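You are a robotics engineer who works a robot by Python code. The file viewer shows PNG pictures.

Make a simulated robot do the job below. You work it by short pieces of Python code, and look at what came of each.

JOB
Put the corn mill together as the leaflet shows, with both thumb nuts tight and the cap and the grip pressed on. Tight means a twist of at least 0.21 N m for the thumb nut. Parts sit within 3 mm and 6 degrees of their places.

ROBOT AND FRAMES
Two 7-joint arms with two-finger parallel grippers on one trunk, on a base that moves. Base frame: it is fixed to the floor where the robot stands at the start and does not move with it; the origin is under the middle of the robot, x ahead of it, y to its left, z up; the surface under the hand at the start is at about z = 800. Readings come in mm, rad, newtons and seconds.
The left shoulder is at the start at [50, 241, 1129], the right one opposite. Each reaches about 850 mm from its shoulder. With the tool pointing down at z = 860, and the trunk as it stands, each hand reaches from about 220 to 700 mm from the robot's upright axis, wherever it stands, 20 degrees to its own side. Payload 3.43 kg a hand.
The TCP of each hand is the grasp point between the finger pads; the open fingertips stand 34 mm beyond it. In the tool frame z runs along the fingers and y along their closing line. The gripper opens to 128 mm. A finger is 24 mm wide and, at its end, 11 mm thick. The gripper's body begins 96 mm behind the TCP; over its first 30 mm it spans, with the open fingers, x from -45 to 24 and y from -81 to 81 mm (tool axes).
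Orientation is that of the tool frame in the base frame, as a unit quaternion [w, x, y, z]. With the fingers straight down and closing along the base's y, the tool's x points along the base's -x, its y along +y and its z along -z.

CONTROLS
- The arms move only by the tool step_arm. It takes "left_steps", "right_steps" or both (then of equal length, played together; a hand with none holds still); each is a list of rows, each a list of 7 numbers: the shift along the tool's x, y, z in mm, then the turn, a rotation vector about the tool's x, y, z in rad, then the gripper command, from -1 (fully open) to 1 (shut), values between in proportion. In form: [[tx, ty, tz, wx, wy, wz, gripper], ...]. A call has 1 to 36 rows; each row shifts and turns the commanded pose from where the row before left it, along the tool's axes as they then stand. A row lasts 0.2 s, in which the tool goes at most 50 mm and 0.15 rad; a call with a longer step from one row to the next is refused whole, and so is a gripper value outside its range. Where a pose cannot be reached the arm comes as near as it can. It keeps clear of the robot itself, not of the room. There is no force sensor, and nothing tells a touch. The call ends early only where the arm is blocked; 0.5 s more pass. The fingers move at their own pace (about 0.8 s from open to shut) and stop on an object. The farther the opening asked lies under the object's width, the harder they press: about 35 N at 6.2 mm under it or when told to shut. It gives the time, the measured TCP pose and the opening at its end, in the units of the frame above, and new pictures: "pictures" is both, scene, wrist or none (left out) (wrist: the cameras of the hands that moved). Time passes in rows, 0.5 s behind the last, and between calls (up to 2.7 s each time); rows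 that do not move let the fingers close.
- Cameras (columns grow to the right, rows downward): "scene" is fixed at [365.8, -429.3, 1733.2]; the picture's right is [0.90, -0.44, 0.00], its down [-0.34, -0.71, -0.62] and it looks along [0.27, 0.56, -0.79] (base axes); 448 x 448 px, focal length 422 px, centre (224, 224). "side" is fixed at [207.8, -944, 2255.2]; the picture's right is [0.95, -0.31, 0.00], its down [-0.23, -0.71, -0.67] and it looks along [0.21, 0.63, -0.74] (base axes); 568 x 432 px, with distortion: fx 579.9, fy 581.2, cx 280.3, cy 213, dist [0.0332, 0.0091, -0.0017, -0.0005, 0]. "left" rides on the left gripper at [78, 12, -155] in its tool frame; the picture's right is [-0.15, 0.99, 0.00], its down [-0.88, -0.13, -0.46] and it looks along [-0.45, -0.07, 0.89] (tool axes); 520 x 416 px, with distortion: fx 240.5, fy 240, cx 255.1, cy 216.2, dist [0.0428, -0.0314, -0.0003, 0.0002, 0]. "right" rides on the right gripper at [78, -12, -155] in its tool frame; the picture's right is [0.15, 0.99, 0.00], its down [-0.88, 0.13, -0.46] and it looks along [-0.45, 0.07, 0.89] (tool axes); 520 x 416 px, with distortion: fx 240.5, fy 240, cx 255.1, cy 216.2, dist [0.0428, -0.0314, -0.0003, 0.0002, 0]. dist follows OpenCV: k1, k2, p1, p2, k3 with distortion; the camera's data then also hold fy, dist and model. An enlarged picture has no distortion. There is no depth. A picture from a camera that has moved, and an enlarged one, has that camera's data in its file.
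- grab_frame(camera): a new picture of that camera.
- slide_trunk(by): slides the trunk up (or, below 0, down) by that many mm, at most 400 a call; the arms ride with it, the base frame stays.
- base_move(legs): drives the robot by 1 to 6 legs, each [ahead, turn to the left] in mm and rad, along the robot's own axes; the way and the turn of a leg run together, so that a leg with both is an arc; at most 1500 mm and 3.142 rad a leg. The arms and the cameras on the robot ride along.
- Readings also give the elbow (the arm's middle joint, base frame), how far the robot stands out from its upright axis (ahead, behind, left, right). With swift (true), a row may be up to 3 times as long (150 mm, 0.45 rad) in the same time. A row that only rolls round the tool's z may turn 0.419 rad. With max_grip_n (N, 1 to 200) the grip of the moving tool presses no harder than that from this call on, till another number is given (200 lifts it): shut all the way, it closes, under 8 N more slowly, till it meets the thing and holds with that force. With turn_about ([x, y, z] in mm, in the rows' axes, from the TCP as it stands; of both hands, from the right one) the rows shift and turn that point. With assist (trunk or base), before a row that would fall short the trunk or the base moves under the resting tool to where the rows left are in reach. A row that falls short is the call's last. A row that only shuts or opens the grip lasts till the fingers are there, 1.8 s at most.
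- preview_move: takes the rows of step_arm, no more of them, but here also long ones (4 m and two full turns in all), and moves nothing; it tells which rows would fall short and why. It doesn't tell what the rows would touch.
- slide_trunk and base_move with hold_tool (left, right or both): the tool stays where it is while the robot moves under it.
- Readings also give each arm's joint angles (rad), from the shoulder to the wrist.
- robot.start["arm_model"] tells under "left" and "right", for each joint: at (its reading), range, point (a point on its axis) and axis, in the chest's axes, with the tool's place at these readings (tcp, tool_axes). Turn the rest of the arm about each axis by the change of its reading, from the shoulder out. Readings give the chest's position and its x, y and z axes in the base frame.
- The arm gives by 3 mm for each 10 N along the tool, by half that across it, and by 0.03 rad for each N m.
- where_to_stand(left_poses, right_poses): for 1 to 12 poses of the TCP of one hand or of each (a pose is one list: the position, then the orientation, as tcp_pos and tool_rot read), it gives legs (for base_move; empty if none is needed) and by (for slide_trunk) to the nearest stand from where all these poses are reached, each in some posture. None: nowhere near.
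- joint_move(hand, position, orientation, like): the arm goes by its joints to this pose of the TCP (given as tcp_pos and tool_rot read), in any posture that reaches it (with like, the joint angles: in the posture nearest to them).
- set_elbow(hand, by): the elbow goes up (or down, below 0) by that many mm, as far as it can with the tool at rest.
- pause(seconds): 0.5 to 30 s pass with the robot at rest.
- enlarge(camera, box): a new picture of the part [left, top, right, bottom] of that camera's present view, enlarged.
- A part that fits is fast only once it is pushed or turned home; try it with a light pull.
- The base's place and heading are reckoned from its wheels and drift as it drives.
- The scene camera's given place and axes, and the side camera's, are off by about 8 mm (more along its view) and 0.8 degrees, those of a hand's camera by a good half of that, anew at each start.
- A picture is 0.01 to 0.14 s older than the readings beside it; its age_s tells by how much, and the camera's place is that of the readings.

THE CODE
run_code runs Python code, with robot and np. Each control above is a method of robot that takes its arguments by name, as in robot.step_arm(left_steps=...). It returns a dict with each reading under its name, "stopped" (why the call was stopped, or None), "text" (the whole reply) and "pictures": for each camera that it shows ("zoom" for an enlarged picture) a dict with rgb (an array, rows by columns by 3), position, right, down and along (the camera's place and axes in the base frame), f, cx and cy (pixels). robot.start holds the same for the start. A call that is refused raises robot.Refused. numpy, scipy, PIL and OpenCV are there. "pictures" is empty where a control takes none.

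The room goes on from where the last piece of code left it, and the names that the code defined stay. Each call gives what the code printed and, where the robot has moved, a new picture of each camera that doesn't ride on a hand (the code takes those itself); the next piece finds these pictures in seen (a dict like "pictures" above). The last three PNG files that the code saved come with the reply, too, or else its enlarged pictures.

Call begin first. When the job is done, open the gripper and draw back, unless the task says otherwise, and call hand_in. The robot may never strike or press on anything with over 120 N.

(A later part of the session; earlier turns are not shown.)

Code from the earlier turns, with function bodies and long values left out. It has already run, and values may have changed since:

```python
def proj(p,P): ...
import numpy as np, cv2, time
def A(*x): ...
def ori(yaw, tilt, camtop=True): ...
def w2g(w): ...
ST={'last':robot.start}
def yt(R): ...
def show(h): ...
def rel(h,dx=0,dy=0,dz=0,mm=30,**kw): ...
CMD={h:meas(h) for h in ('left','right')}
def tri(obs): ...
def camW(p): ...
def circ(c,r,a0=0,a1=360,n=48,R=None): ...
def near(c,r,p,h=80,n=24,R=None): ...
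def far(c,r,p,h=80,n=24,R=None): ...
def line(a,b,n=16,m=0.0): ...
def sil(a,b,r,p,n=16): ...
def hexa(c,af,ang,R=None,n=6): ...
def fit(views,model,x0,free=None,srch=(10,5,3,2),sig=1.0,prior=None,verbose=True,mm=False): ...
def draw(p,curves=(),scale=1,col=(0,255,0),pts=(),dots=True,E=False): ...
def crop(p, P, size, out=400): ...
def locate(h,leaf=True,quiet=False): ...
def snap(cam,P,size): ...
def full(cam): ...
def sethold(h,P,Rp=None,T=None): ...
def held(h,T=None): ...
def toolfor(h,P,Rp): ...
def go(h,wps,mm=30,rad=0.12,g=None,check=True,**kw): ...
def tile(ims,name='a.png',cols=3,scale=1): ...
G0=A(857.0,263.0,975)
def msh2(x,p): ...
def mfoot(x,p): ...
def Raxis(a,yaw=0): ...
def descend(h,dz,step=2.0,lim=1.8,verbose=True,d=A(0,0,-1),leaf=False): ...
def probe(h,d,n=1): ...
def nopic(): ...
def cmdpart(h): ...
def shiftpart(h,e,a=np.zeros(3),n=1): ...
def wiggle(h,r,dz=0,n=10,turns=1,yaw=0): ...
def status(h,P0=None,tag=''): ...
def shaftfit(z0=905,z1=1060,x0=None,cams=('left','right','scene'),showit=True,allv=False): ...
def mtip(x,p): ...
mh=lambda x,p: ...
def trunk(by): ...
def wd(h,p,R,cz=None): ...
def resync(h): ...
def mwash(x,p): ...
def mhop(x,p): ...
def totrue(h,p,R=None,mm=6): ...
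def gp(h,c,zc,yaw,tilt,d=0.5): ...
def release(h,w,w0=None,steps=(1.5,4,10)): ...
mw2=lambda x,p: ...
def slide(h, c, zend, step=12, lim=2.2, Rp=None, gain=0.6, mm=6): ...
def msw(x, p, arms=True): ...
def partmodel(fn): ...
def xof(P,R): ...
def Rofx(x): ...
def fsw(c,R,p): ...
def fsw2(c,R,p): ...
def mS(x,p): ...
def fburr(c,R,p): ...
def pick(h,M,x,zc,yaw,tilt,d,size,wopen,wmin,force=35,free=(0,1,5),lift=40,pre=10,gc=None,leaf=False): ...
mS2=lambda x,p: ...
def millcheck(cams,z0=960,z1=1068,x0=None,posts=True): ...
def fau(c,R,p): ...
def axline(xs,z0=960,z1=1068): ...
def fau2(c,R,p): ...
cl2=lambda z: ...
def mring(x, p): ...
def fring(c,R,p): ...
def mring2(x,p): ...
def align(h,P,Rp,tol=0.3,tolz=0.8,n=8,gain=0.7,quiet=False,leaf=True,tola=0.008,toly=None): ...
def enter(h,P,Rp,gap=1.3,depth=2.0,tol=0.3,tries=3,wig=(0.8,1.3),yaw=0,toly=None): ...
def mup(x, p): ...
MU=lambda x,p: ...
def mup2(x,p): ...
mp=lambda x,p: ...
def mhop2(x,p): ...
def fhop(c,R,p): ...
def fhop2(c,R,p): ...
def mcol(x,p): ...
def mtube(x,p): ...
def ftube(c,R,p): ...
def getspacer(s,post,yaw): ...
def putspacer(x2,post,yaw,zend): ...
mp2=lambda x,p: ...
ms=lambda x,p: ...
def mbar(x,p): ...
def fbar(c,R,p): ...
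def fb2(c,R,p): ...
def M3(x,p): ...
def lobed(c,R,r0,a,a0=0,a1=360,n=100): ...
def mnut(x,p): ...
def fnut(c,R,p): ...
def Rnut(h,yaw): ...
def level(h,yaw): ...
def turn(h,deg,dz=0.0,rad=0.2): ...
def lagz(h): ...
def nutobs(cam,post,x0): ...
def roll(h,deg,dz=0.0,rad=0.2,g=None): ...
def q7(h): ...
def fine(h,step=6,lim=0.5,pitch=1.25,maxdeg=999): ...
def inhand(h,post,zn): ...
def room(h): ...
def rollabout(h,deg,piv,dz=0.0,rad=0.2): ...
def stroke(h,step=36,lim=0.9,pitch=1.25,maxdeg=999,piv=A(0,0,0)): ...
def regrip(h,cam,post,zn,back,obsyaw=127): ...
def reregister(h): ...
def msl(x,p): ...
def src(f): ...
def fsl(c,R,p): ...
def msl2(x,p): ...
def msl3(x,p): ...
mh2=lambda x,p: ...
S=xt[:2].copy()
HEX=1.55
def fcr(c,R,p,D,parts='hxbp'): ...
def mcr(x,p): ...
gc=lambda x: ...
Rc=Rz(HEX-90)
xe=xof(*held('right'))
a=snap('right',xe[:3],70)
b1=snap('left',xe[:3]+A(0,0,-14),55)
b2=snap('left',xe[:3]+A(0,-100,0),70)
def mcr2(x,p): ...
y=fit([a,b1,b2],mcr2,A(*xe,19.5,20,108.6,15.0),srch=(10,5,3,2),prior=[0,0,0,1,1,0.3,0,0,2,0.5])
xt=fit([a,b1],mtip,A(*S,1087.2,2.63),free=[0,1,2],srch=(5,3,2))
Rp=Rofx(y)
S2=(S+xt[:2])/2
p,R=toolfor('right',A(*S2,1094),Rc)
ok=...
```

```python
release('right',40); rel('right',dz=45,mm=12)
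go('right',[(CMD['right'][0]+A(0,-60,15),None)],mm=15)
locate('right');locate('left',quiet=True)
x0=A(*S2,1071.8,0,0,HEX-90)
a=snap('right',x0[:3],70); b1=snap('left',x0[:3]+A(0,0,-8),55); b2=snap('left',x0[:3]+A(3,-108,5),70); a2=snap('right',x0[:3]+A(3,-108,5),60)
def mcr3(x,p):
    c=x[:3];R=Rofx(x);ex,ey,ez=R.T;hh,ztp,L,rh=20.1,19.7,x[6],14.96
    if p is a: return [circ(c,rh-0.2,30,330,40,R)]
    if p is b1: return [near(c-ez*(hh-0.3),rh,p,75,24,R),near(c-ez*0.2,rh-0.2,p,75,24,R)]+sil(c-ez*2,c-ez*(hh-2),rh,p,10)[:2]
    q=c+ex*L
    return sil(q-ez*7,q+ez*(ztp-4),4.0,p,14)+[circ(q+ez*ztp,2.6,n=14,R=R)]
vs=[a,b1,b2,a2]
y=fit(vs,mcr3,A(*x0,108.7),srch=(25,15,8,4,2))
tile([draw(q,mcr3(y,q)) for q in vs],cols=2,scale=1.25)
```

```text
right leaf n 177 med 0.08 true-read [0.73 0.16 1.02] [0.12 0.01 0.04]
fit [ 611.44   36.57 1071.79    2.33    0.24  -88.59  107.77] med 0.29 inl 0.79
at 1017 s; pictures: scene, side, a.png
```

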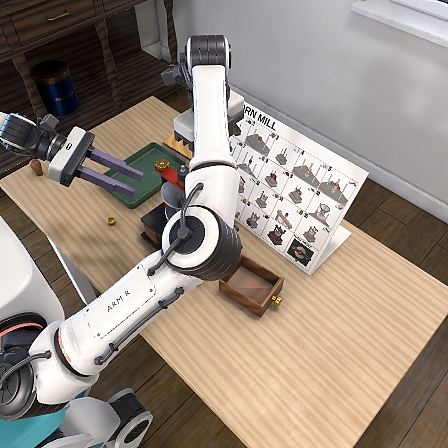

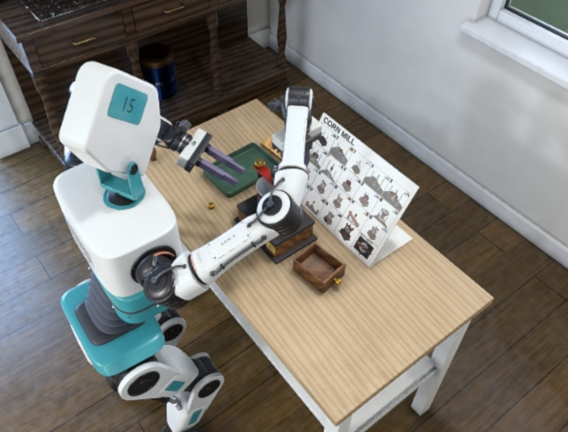

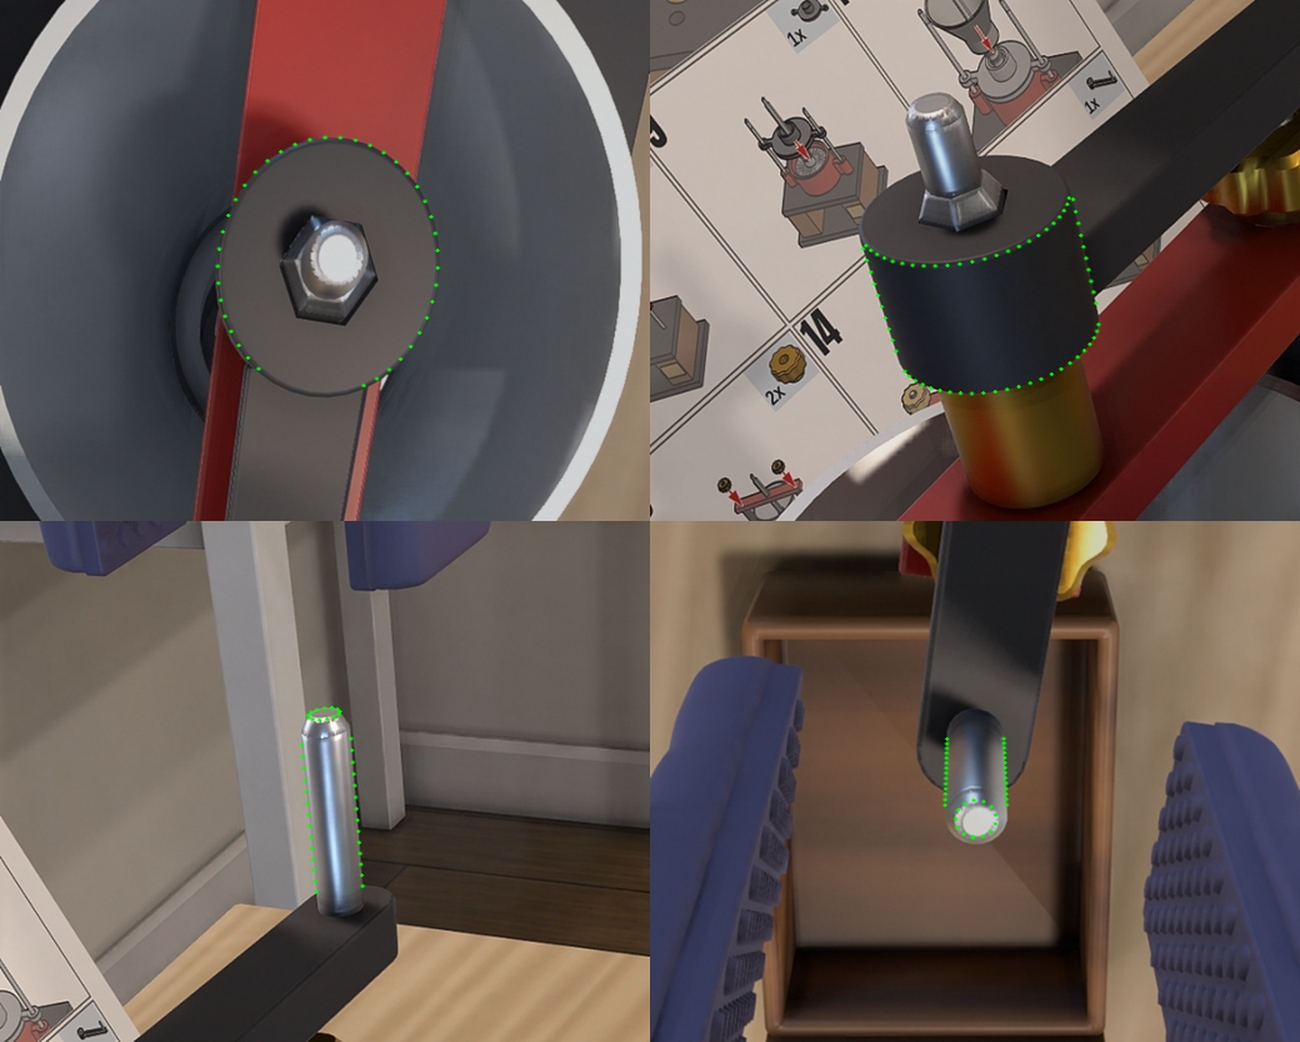

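```python
XCR=y.copy()
go('right',[(A(590,-150,1160),ori(80,15)),(A(575,-225,1110),ori(65,62))],mm=25); show('right')
go('left',[(A(480,300,1060),ori(-20,55)),(A(440,500,980),ori(20,45))],mm=30); locate('left',False,quiet=True)
G0=A(440,585,828)
GV=[snap('left',G0,120),full('left')]
go('left',[(A(385,545,900),ori(5,55))],mm=25); locate('left',False,quiet=True)
GV+=[snap('left',G0,110),full('left')]; show('left')
tile([q['rgb'] for q in GV],cols=2,scale=1.5)
```

```text
right p [ 576.4 -224.8 1110.2] yaw/tilt/roll [65.1 62.2 -0. ] w 39.9 q [ 1.72  1.44 -1.47  1.78 -0.69  1.05 -0.92] elb [ 207. -492. 1146.] chestz 1135.4 stop None
Traceback (most recent call last):
  File "code151", line 3, in <module>
    go('left',[(A(480,300,1060),ori(-20,55)),(A(440,500,980),ori(20,45))],mm=30); locate('left',False,quiet=True)
    ~~^^^^^^^^^^^^^^^^^^^^^^^^^^^^^^^^^^^^^^^^^^^^^^^^^^^^^^^^^^^^^^^^^^^^^^^^^^
RuntimeError: preview: left hand would fall short: row 1, 2, 3, 4, 5, 6, 7 (row 1: joint 4 at its end (1 is at the shoulder); short by 83.0 mm and 0.279 rad; the last pose is in reach with the trunk moved by -100.0 mm; with assist the robot looks for a place from which the rows are in reach)
at 1020 s; pictures: scene, side
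```

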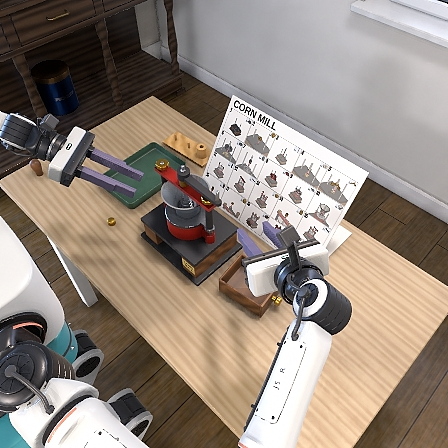

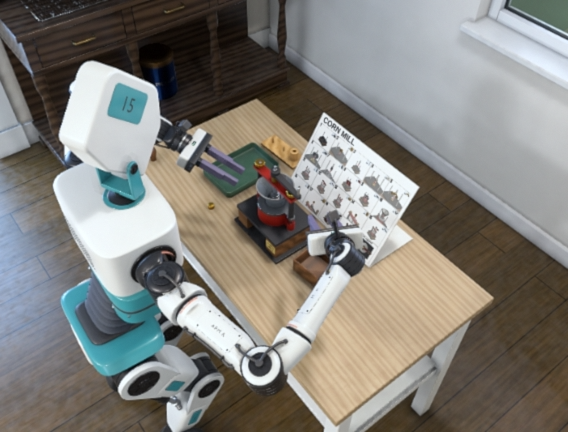

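```python
W=[(A(570,240,1070),ori(-50,55)),(A(560,440,1020),ori(-25,50)),(A(420,560,940),ori(-25,45))]
for p,R in W+[(A(390,575,880),ori(0,60)),(A(430,585,845),ori(0,50))]: print(wd('left',p,R)[0].round(0))
go('left',W,mm=30); locate('left',False,quiet=True)
G0=A(440,585,828)
GV=[snap('left',G0,120),full('left')]
go('left',[(A(375,580,880),ori(0,60))],mm=20); locate('left',False,quiet=True)
GV+=[snap('left',G0,110),full('left')]; show('left')
tile([q['rgb'] for q in GV],cols=2,scale=1.5)
```

```text
316.0
332.0
358.0
315.0
337.0
left p [375.8 581.1 881.6] yaw/tilt/roll [-0.1 59.9  0.2] w 40.4 q [ 1.65  2.56 -2.07  2.18 -1.02  0.34 -1.  ] elb [ -94.  480. 1104.] chestz 1131.7 stop None
at 1028 s; pictures: scene, side, a.png
```

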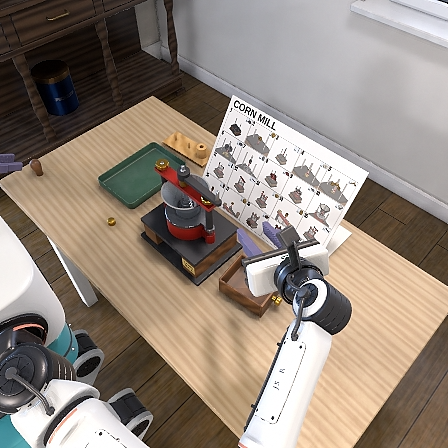

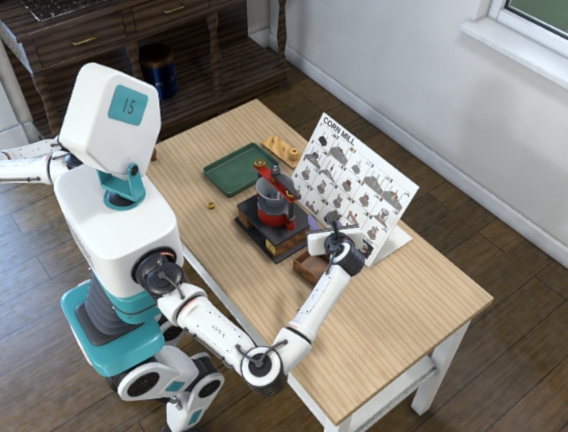

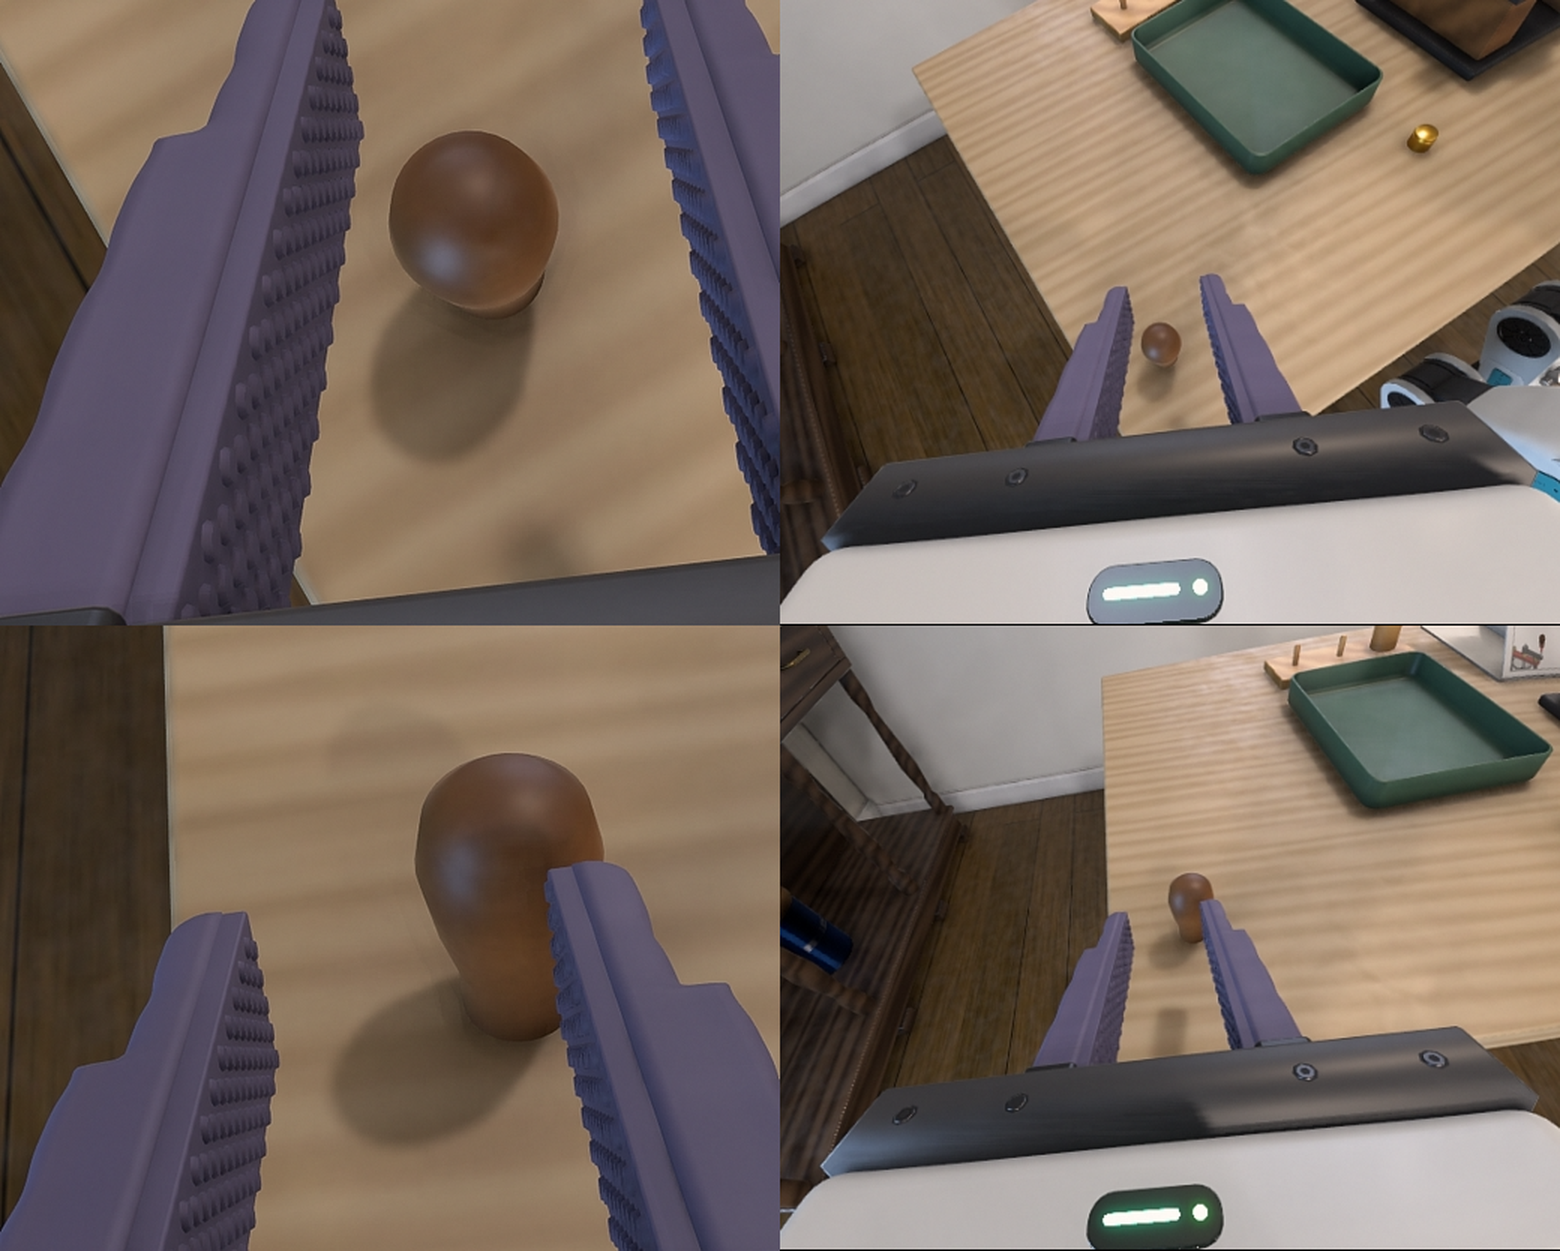

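```python
print(tri([(GV[0],475/1.5,219/1.5),(GV[2],510/1.5,(855-624)/1.5)]))
go('left',[(A(365,585,872),ori(-12,68))],mm=15,g=w2g(70)); locate('left',False,quiet=True); locate('right',quiet=True)
GV+=[snap('left',G0,90),snap('right',G0,90)]
sc=camW(robot.enlarge(camera='scene',box=[0,130,75,205])['pictures']['zoom'])
tile([GV[4]['rgb'],crop(GV[5],G0,110,416)['rgb'],sc['rgb']],cols=3,scale=1.25); show('left')
```

```text
(array([444.12, 562.76, 840.96]), array([0.36, 0.36]))
left p [366.1 583.7 872.9] yaw/tilt/roll [-12.   68.2  -0.1] w 70.3 q [ 1.8   2.56 -2.15  1.93 -0.55  0.67 -1.65] elb [ -84.  480. 1066.] chestz 1134.7 stop None
at 1029 s; pictures: scene, side, a.png
```

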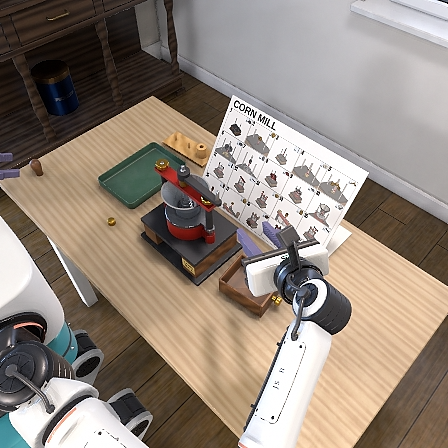

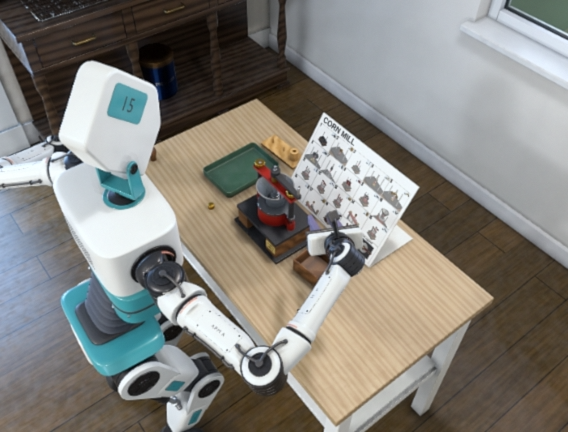

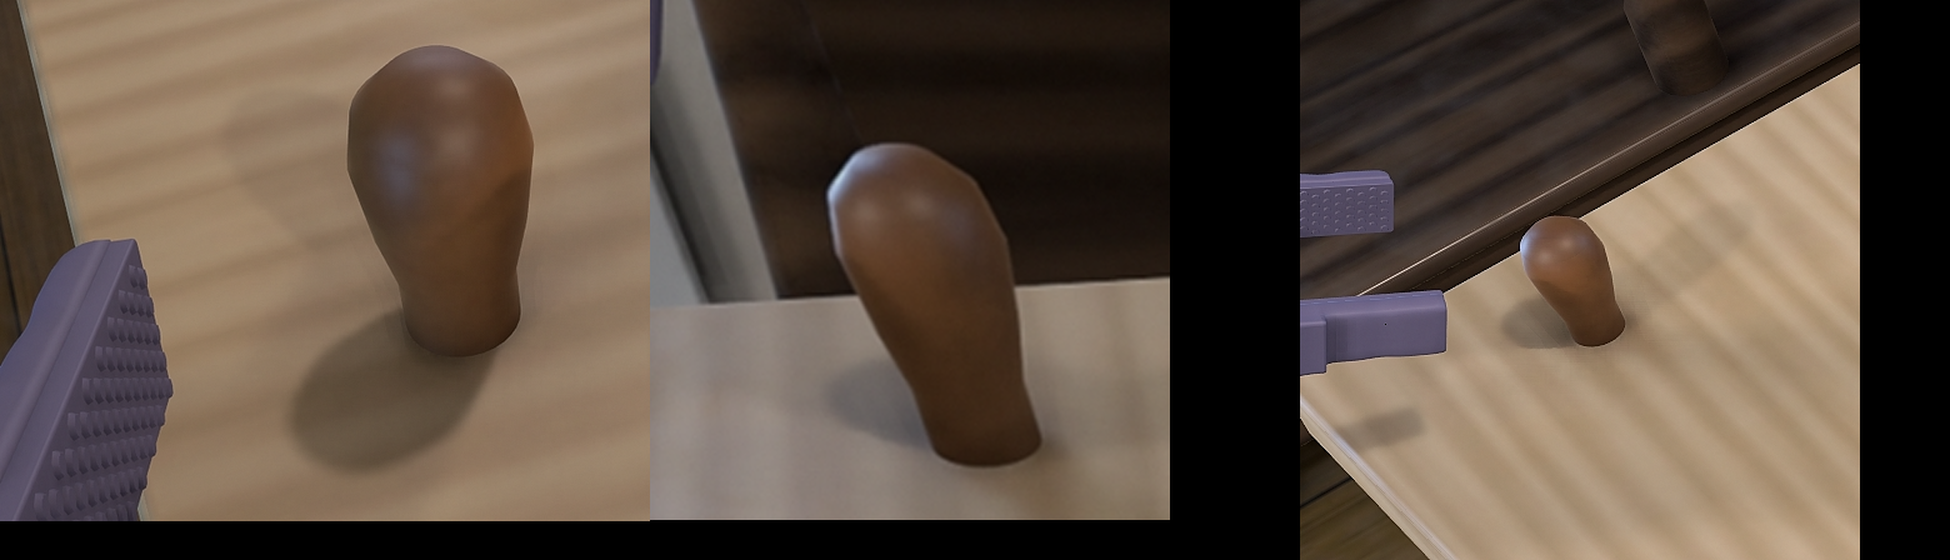

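```python
def conesil(c,R,z0,r0,z1,r1,p,n=8,m=0.15):
    d=R.T@(p['position']-c); D=np.hypot(d[0],d[1]); a=np.arctan2(d[1],d[0]); k=(r1-r0)/(z1-z0)
    ca=np.clip((r0+k*(d[2]-z0))/D,-0.98,0.98); out=[]
    for s in(1,-1):
        t=a+s*np.arccos(ca); e=A(np.cos(t),np.sin(t),0)
        out.append(line(c+R@(e*r0+A(0,0,z0)),c+R@(e*r1+A(0,0,z1)),n,m))
    return out
def fgr(c,R,p,P,parts='0123ft'):
    r0,z1,r1,z2,r2,z3,r3,z4,r4=P; o=[]
    if '0' in parts: o+=conesil(c,R,0,r0,z1,r1,p,6,0.2)
    if '1' in parts: o+=conesil(c,R,z1,r1,z2,r2,p,14)
    if '2' in parts: o+=conesil(c,R,z2,r2,z3,r3,p,8)
    if 'f' in parts: o+=[near(c,r0,p,65,20,R)]
    if 't' in parts: o+=[far(c+R[:,2]*z4,r4,p,35,10,R)]
    if 'T' in parts: o+=[far(c+R[:,2]*z3,r3,p,60,20,R)]
    if '3' in parts: o+=conesil(c,R,z3,r3,z4,r4,p,6)
    return o
def mgr(x,p): return fgr(x[:3],np.eye(3),p,x[3:],p['parts'])
GV[0]['parts']='T';GV[2]['parts']='2f';GV[4]['parts']='0123ft';GV[5]['parts']='0123ft'
q5=crop(GV[5],A(444,563,830),100,416); q5['parts']='0123ft'
vs=[GV[0],GV[2],GV[4],q5]
xg=fit(vs,mgr,A(444.1,562.8,800.5,11,12,11,40,16,51,14.5,58,8),srch=(14,8,5,3,2))
tile([draw(q,mgr(xg,q)) for q in vs],cols=4)
```

```text
fit [444.76 562.07 801.9   11.27   9.41  10.8   37.56  16.34  49.88  13.8   56.14   6.99] med 0.45 inl 0.77
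at 1029 s; pictures: a.png
```

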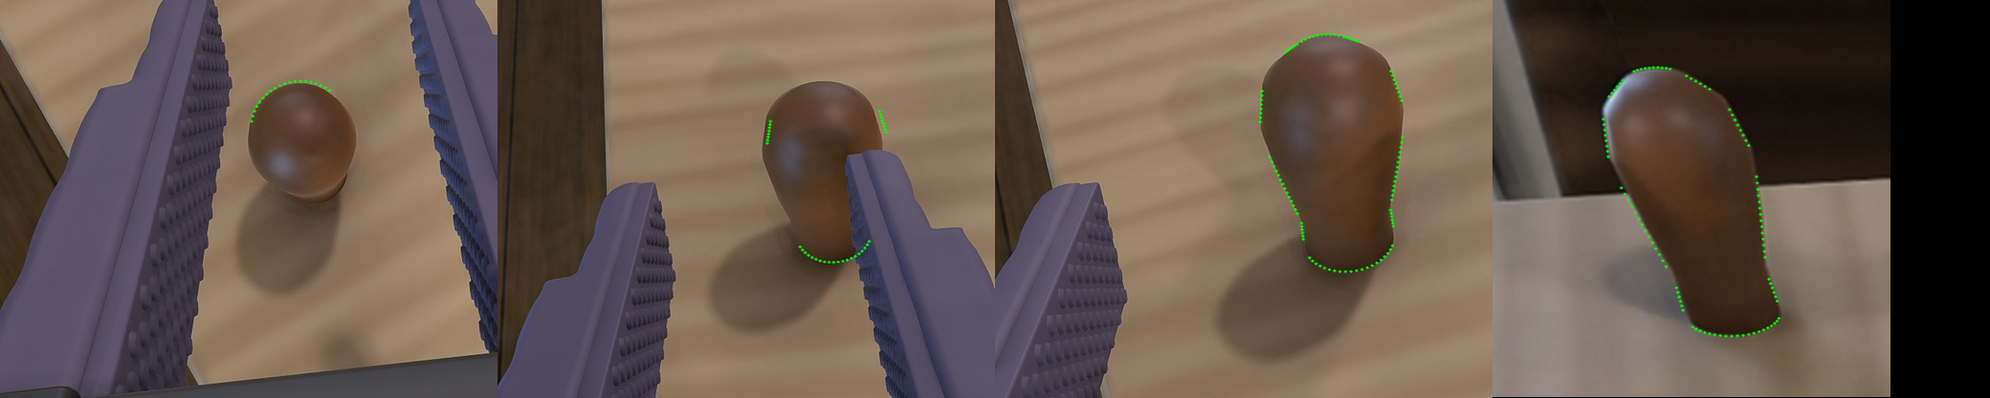

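```python
PGR=xg[3:].copy()
def fg2(c,R,p):
    r0,z1,r1,z2,r2,z3,r3,z4,r4=PGR; ez=R[:,2]; d=R.T@(p['position']-c); a=np.degrees(np.arctan2(d[1],d[0]))
    return [far(c+ez*z3,r3,p,55,24,R),circ(c+ez*z2,r2,a+55,a+88,10,R),circ(c+ez*z2,r2,a-88,a-55,10,R),near(c,r0,p,45,14,R)]
MG=partmodel(fg2)
x0=A(*xg[:3],0,0,0)
p,R=gp('left',x0,816,-22,50,-9.1); print(p,wd('left',p,R)[0])
go('left',[(p+A(-25,10,45),R)],mm=15,g=w2g(60)); show('left')
locate('left',False,quiet=True); a=snap('left',x0[:3]+A(0,0,25),90); x1=fit([a],MG,x0,free=[0,1]); tile([draw(a,MG(x1,a))],scale=1.5)
```

```text
[435.92 564.83 847.05] 382.51696227641816
left p [413.4 574.4 893.6] yaw/tilt/roll [-22.   50.1   0.1] w 60.0 q [ 1.29  2.22 -1.78  1.96 -0.58  0.58 -1.37] elb [ -10.  554. 1180.] chestz 1137.7 stop None
fit [445.26 563.43 801.9    0.     0.     0.  ] med 0.24 inl 0.73
at 1031 s; pictures: scene, side, a.png
```

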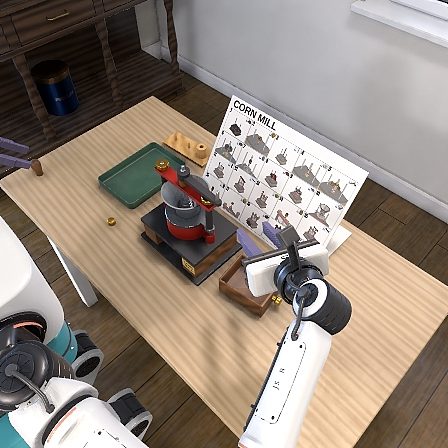

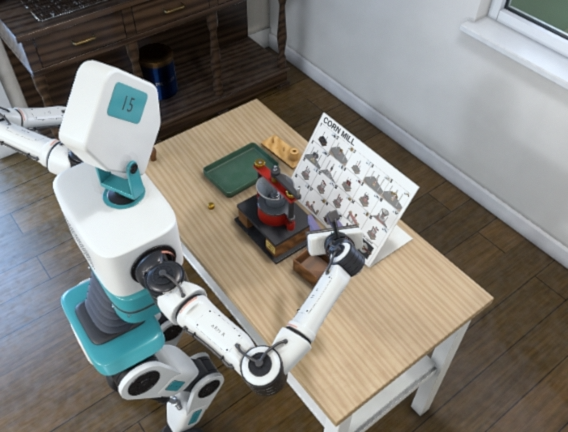

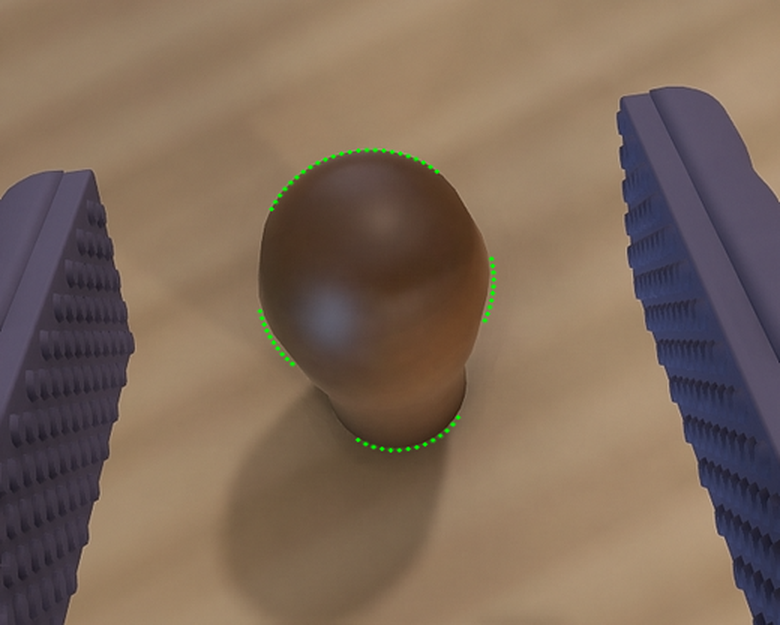

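```python
x2=pick('left',MG,x1,816,-22,50,-9.1,100,54,26,force=45,free=(0,1),lift=40)
locate('right',quiet=True); b=snap('right',x2[:3]+A(0,0,30),100); b=crop(b,x2[:3]+A(0,0,30),110,416)
tile(ST['ims']+[draw(b,fgr(*held('left'),b,PGR))],cols=4)
```

```text
fit [443.81 562.92 801.9    0.     0.     0.  ] med 0.16 inl 0.62
at grasp [0.05 0.47 0.37]
fit [443.43 563.5  801.9    0.     0.     0.  ] med 0.13 inl 0.68
width 29.5
fit [444.18 563.32 801.9    0.     0.     0.  ] med 0.43 inl 0.81
fit [444.18 563.03 841.27   0.03  -0.06  -0.09] med 0.79 inl 0.67
slip [0.25 0.13 0.   0.   0.   0.  ] hold [-28.84  -0.8   36.46] w 29.5
at 1036 s; pictures: scene, side, a.png
```

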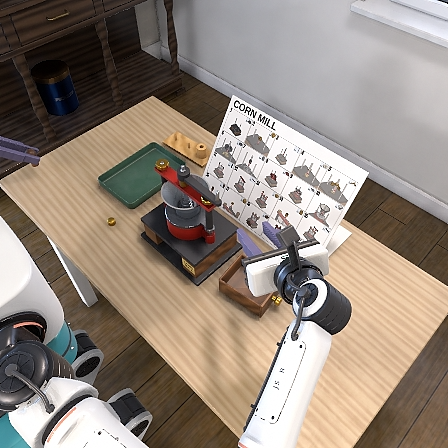

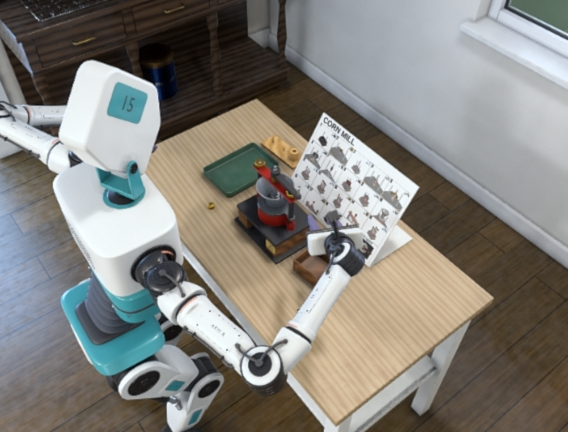

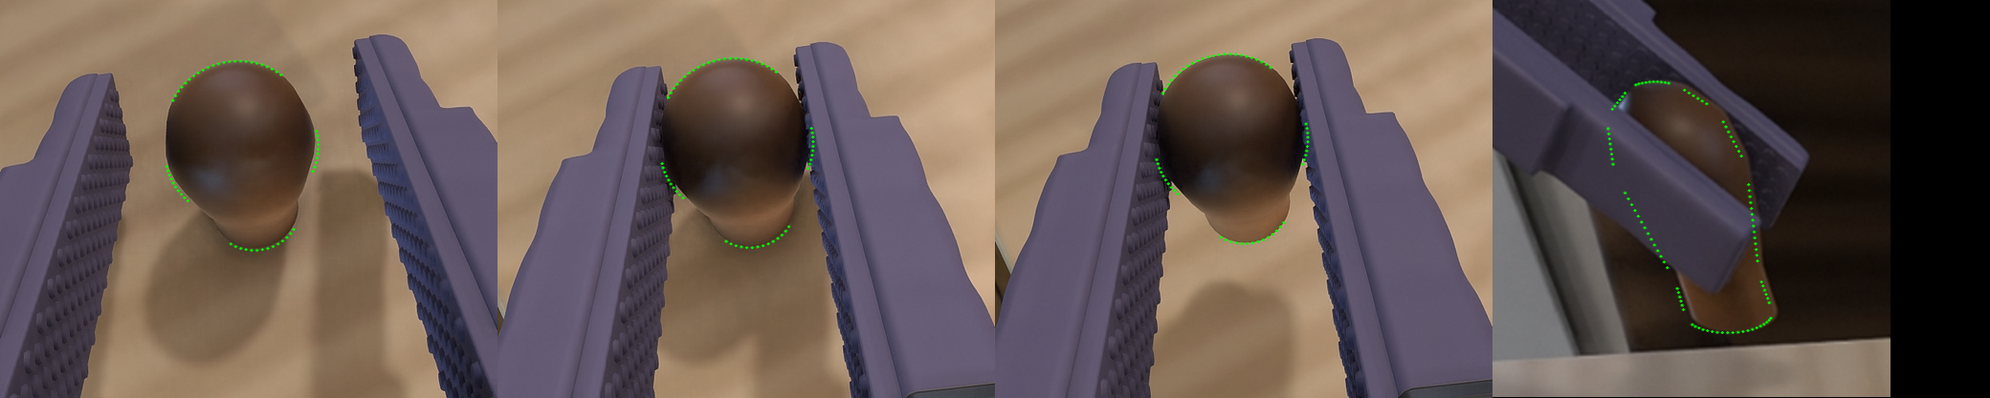

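```python
Rcr=Rofx(XCR); PIN=XCR[:3]+Rcr[:,0]*XCR[6]+Rcr[:,2]*19.7; AXP=Rcr[:,2]; print(PIN,AXP)
Rg=Raxis(AXP,-8)
p,R=toolfor('left',PIN+A(-28,0,12),Rg); print(p,yt(R),wd('left',p,R)[0])
go('left',[(A(470,540,980),None),(A(590,380,1100),ori(-28,50)),(A(570,120,1175),ori(-30,50)),(p+A(0,0,25),R),(p,R)],mm=28); show('left')
locate('left');locate('right')
xe=xof(*held('left'))
a=snap('left',(xe[:3]+PIN)/2+A(0,0,10),80); b=snap('right',(xe[:3]+PIN)/2+A(0,0,5),100)
def mpin(x,p):
    ez=Rofx(x)[:,2]; return sil(x[:3]-ez*26,x[:3]-ez*4,4.0,p,14)+[circ(x[:3],2.6,n=14,R=Rofx(x))]
xp=xof(PIN,Raxis(AXP))
tile([draw(a,MG(xe,a)+mpin(xp,a)),draw(b,fgr(*held('left'),b,PGR)+mpin(xp,b)),full('left')['rgb'],full('right')['rgb']],cols=2,scale=1.5)
```

```text
[ 614.17  -71.88 1087.08] [ 0.   -0.04  1.  ]
[ 577.78  -69.63 1144.75] (np.float64(-29.9993639978124), np.float64(48.76582739126093), np.float64(-1.8045740174354763)) 419.83270677529663
left p [ 580.7  -68.1 1144.7] yaw/tilt/roll [-29.7  48.9  -1.6] w 29.5 q [ 1.73  0.07 -1.18  1.75 -2.13  1.59  1.07] elb [ 458.  293. 1190.] chestz 1135.4 stop None
left leaf n 184 med 0.08 true-read [ 0.45 -0.71 -0.35] [-0.02  0.03 -0.06]
right leaf n 189 med 0.07 true-read [ 0.51 -0.08 -0.71] [ 0.06 -0.01 -0.09]
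at 1045 s; pictures: scene, side, a.png
```

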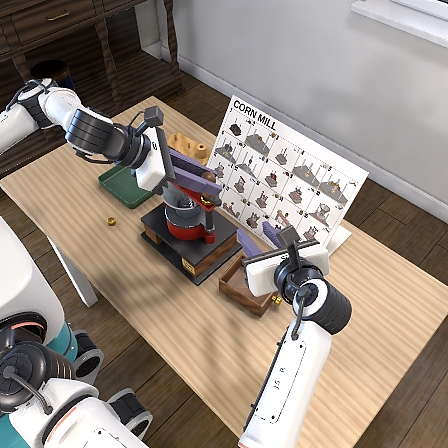

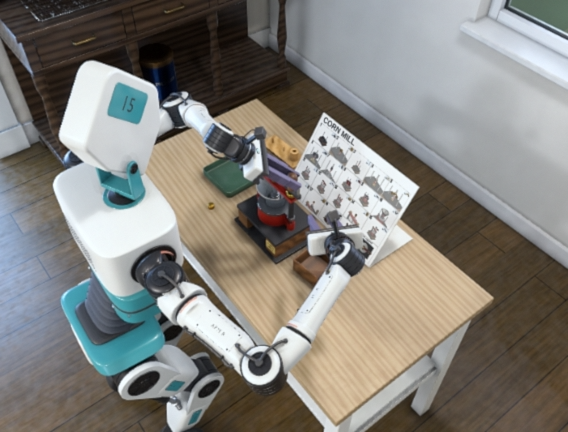

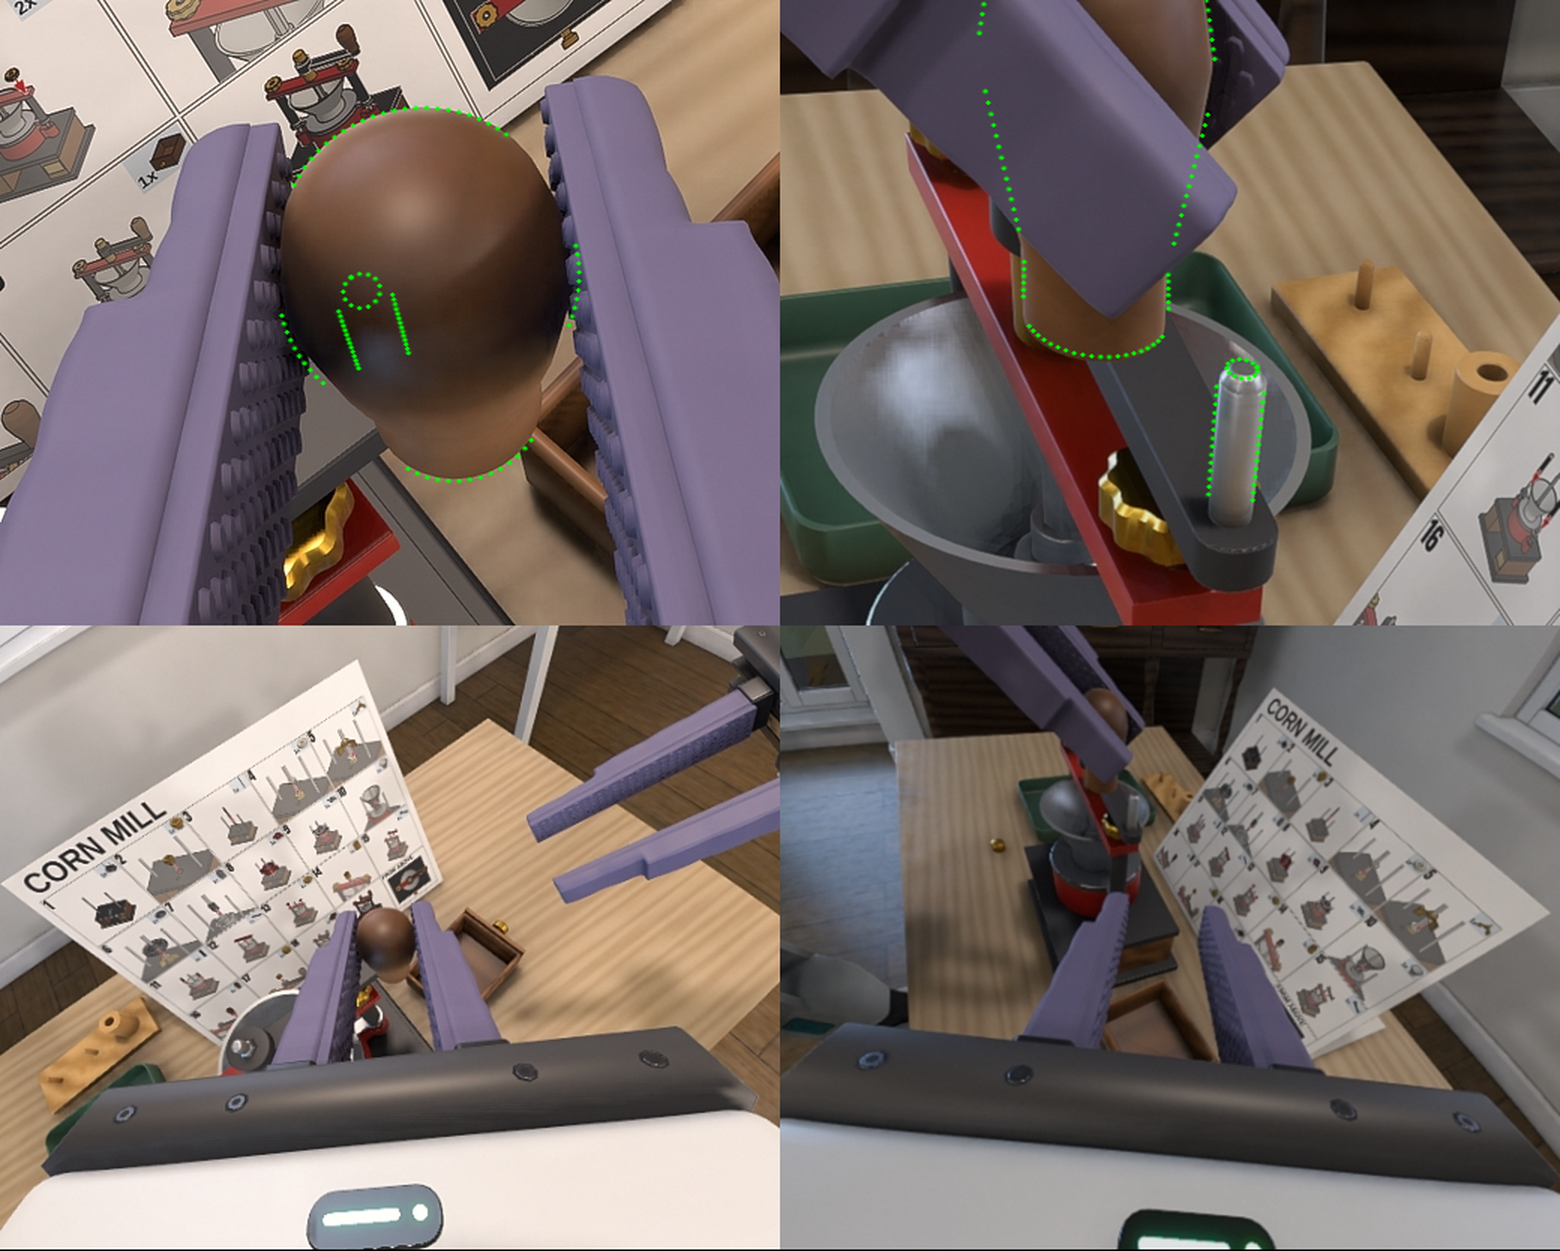

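```python
def mg3(x,p):
    c=x[:3];R=Rofx(x);ez=R[:,2]; r0,z1,r1,z2,r2,z3,r3,z4,r4=PGR; r0=x[6]; r1=x[7]
    if p['cam']=='L':
        d=R.T@(p['position']-c); a=np.degrees(np.arctan2(d[1],d[0]))
        return [far(c+ez*z3,x[8],p,55,24,R),near(c,r0,p,70,24,R),circ(c+ez*z2,x[9],a+35,a+60,8,R),circ(c+ez*z2,x[9],a-60,a-35,8,R)]
    s=conesil(c,R,0,r0,z1,r1,p,8,0.15); s2=conesil(c,R,z2,x[9],z3,x[8],p,8); s2=max(s2,key=lambda q:proj(p,q)[:,0].mean())
    return [near(c,r0,p,75,24,R)]+s+[s2]
a=snap('left',xe[:3]+A(0,0,25),65); b=snap('right',xe[:3]+A(0,0,25),85); a['cam']='L'; b['cam']='R'
y=fit([a,b],mg3,A(*xe,11.2,10.8,13.8,16.1),free=[0,1,2,3,4,6,7,8,9],srch=(8,4,2),prior=[0,0,0,2,2,0,3,3,5,5]); print(y[:6]-xe)
ims=[draw(q,mg3(y,q)) for q in (a,b)]
sethold('left',y[:3],Rofx(y)); YG=y.copy()
p,R=toolfor('left',PIN+A(0,0,12),Rg); totrue('left',p,R,mm=10); align('left',PIN+AXP*9,Rg,tol=0.5)
locate('right',quiet=True); a=snap('left',PIN,60); b=snap('right',PIN,70)
tile(ims+[draw(a,mpin(xp,a)),draw(b,mpin(xp,b)+fgr(*held('left'),b,PGR,'0f'))],cols=2,scale=1.5)
```

```text
fit [ 589.13  -71.79 1098.05    2.03    0.48   -7.88   10.71   11.48   14.27   15.88] med 0.44 inl 0.72
[-0.08 -0.04 -1.07 -0.01  0.22  0.  ]
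align [[1.7, 0.4, -3.4, -0.1], [1.2, -0.1, -1.5, -0.1], [-0.5, -0.2, 1.1, 0.3], [-0.6, -0.2, 0.2, 0.3], [0.0, -0.2, -0.0, -0.1]] [-0.1  -0.05 -0.14]
at 1049 s; pictures: scene, side, a.png
```

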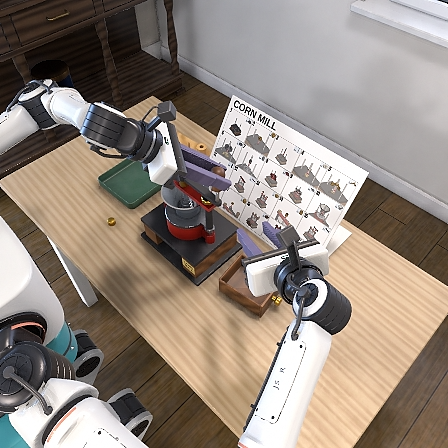

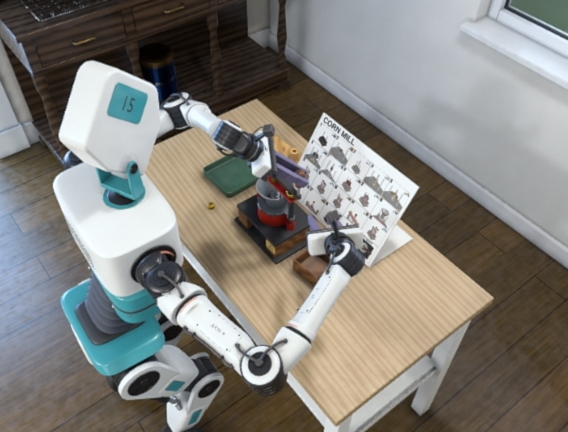

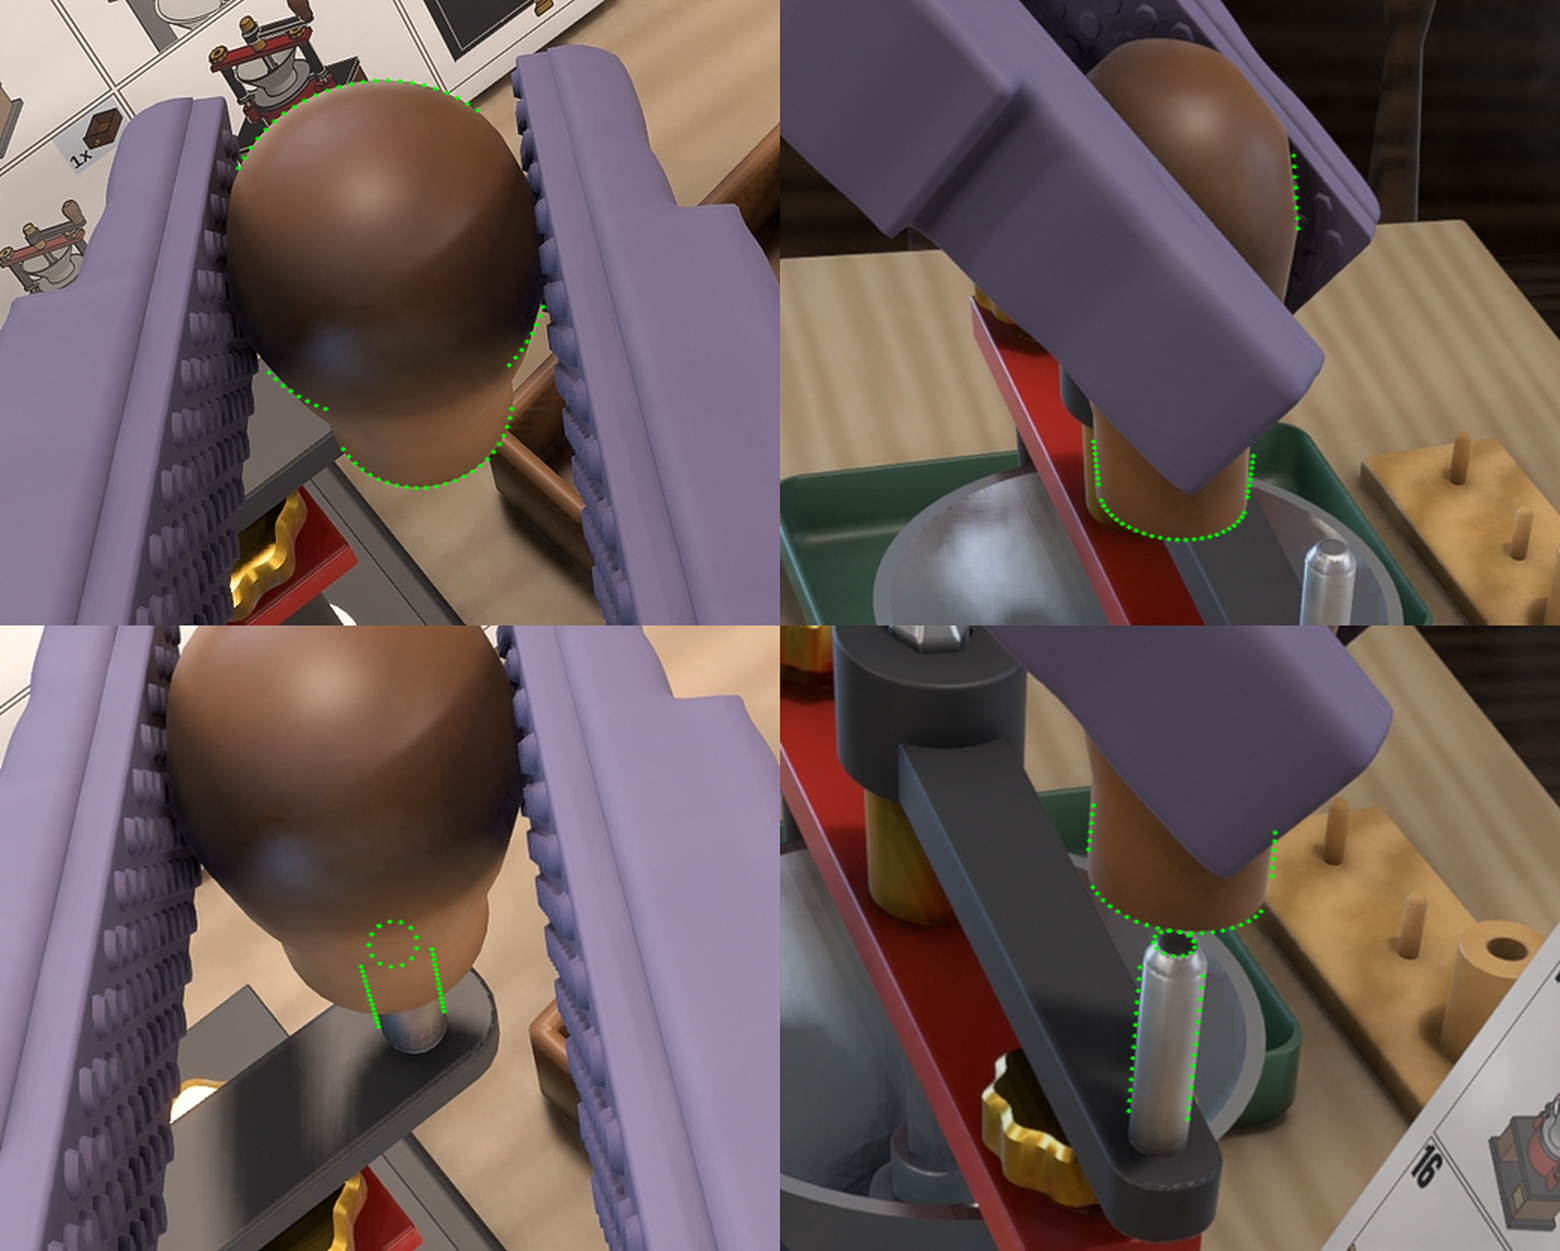

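```python
def mpin2(x,p):
    ez=Rofx(x)[:,2]
    if p is a: return sil(x[:3]-ez*28,x[:3]-ez*22,3.95,p,8)+[near(x[:3]-ez*x[6],3.95,p,70,12,Rofx(x))]
    return sil(x[:3]-ez*26,x[:3]-ez*4,3.95,p,14)+[circ(x[:3],2.4,n=14,R=Rofx(x)),near(x[:3]-ez*x[6],3.95,p,70,12,Rofx(x))]
y=fit([a,b],mpin2,A(*xp,30),free=[0,1,2,6],srch=(6,3,2)); ims=[draw(q,mpin2(y,q)) for q in (a,b)]
PIN=y[:3]; cpin=lambda z:PIN[:2]+AXP[:2]*(z-PIN[2])/AXP[2]
align('left',PIN+AXP*2,Rg,tol=0.4)
ok=slide('left',cpin,PIN[2]-9,step=3,Rp=Rg,lim=2.0)
locate('right',quiet=True); tile(ims+[snap('left',PIN,70)['rgb'],snap('right',PIN-A(0,0,8),70)['rgb']],cols=2,scale=1.25)
```

```text
fit [ 614.4   -72.28 1087.2     2.33    0.24    0.     29.73] med 0.31 inl 0.89
align [[0.2, -0.4, -6.9, -0.1], [1.1, -0.1, -1.4, -0.1], [0.0, 0.3, 0.5, -0.1]] [-0.13 -0.04 -0.13]
slide True [[1.1, -0.8, 1086.1, 0.4], [0.3, -0.2, 1082.8, 0.2], [1.0, 0.2, 1079.6, -0.0], [-0.5, 0.3, 1078.0, -0.2]]
at 1052 s; pictures: scene, side, a.png
```

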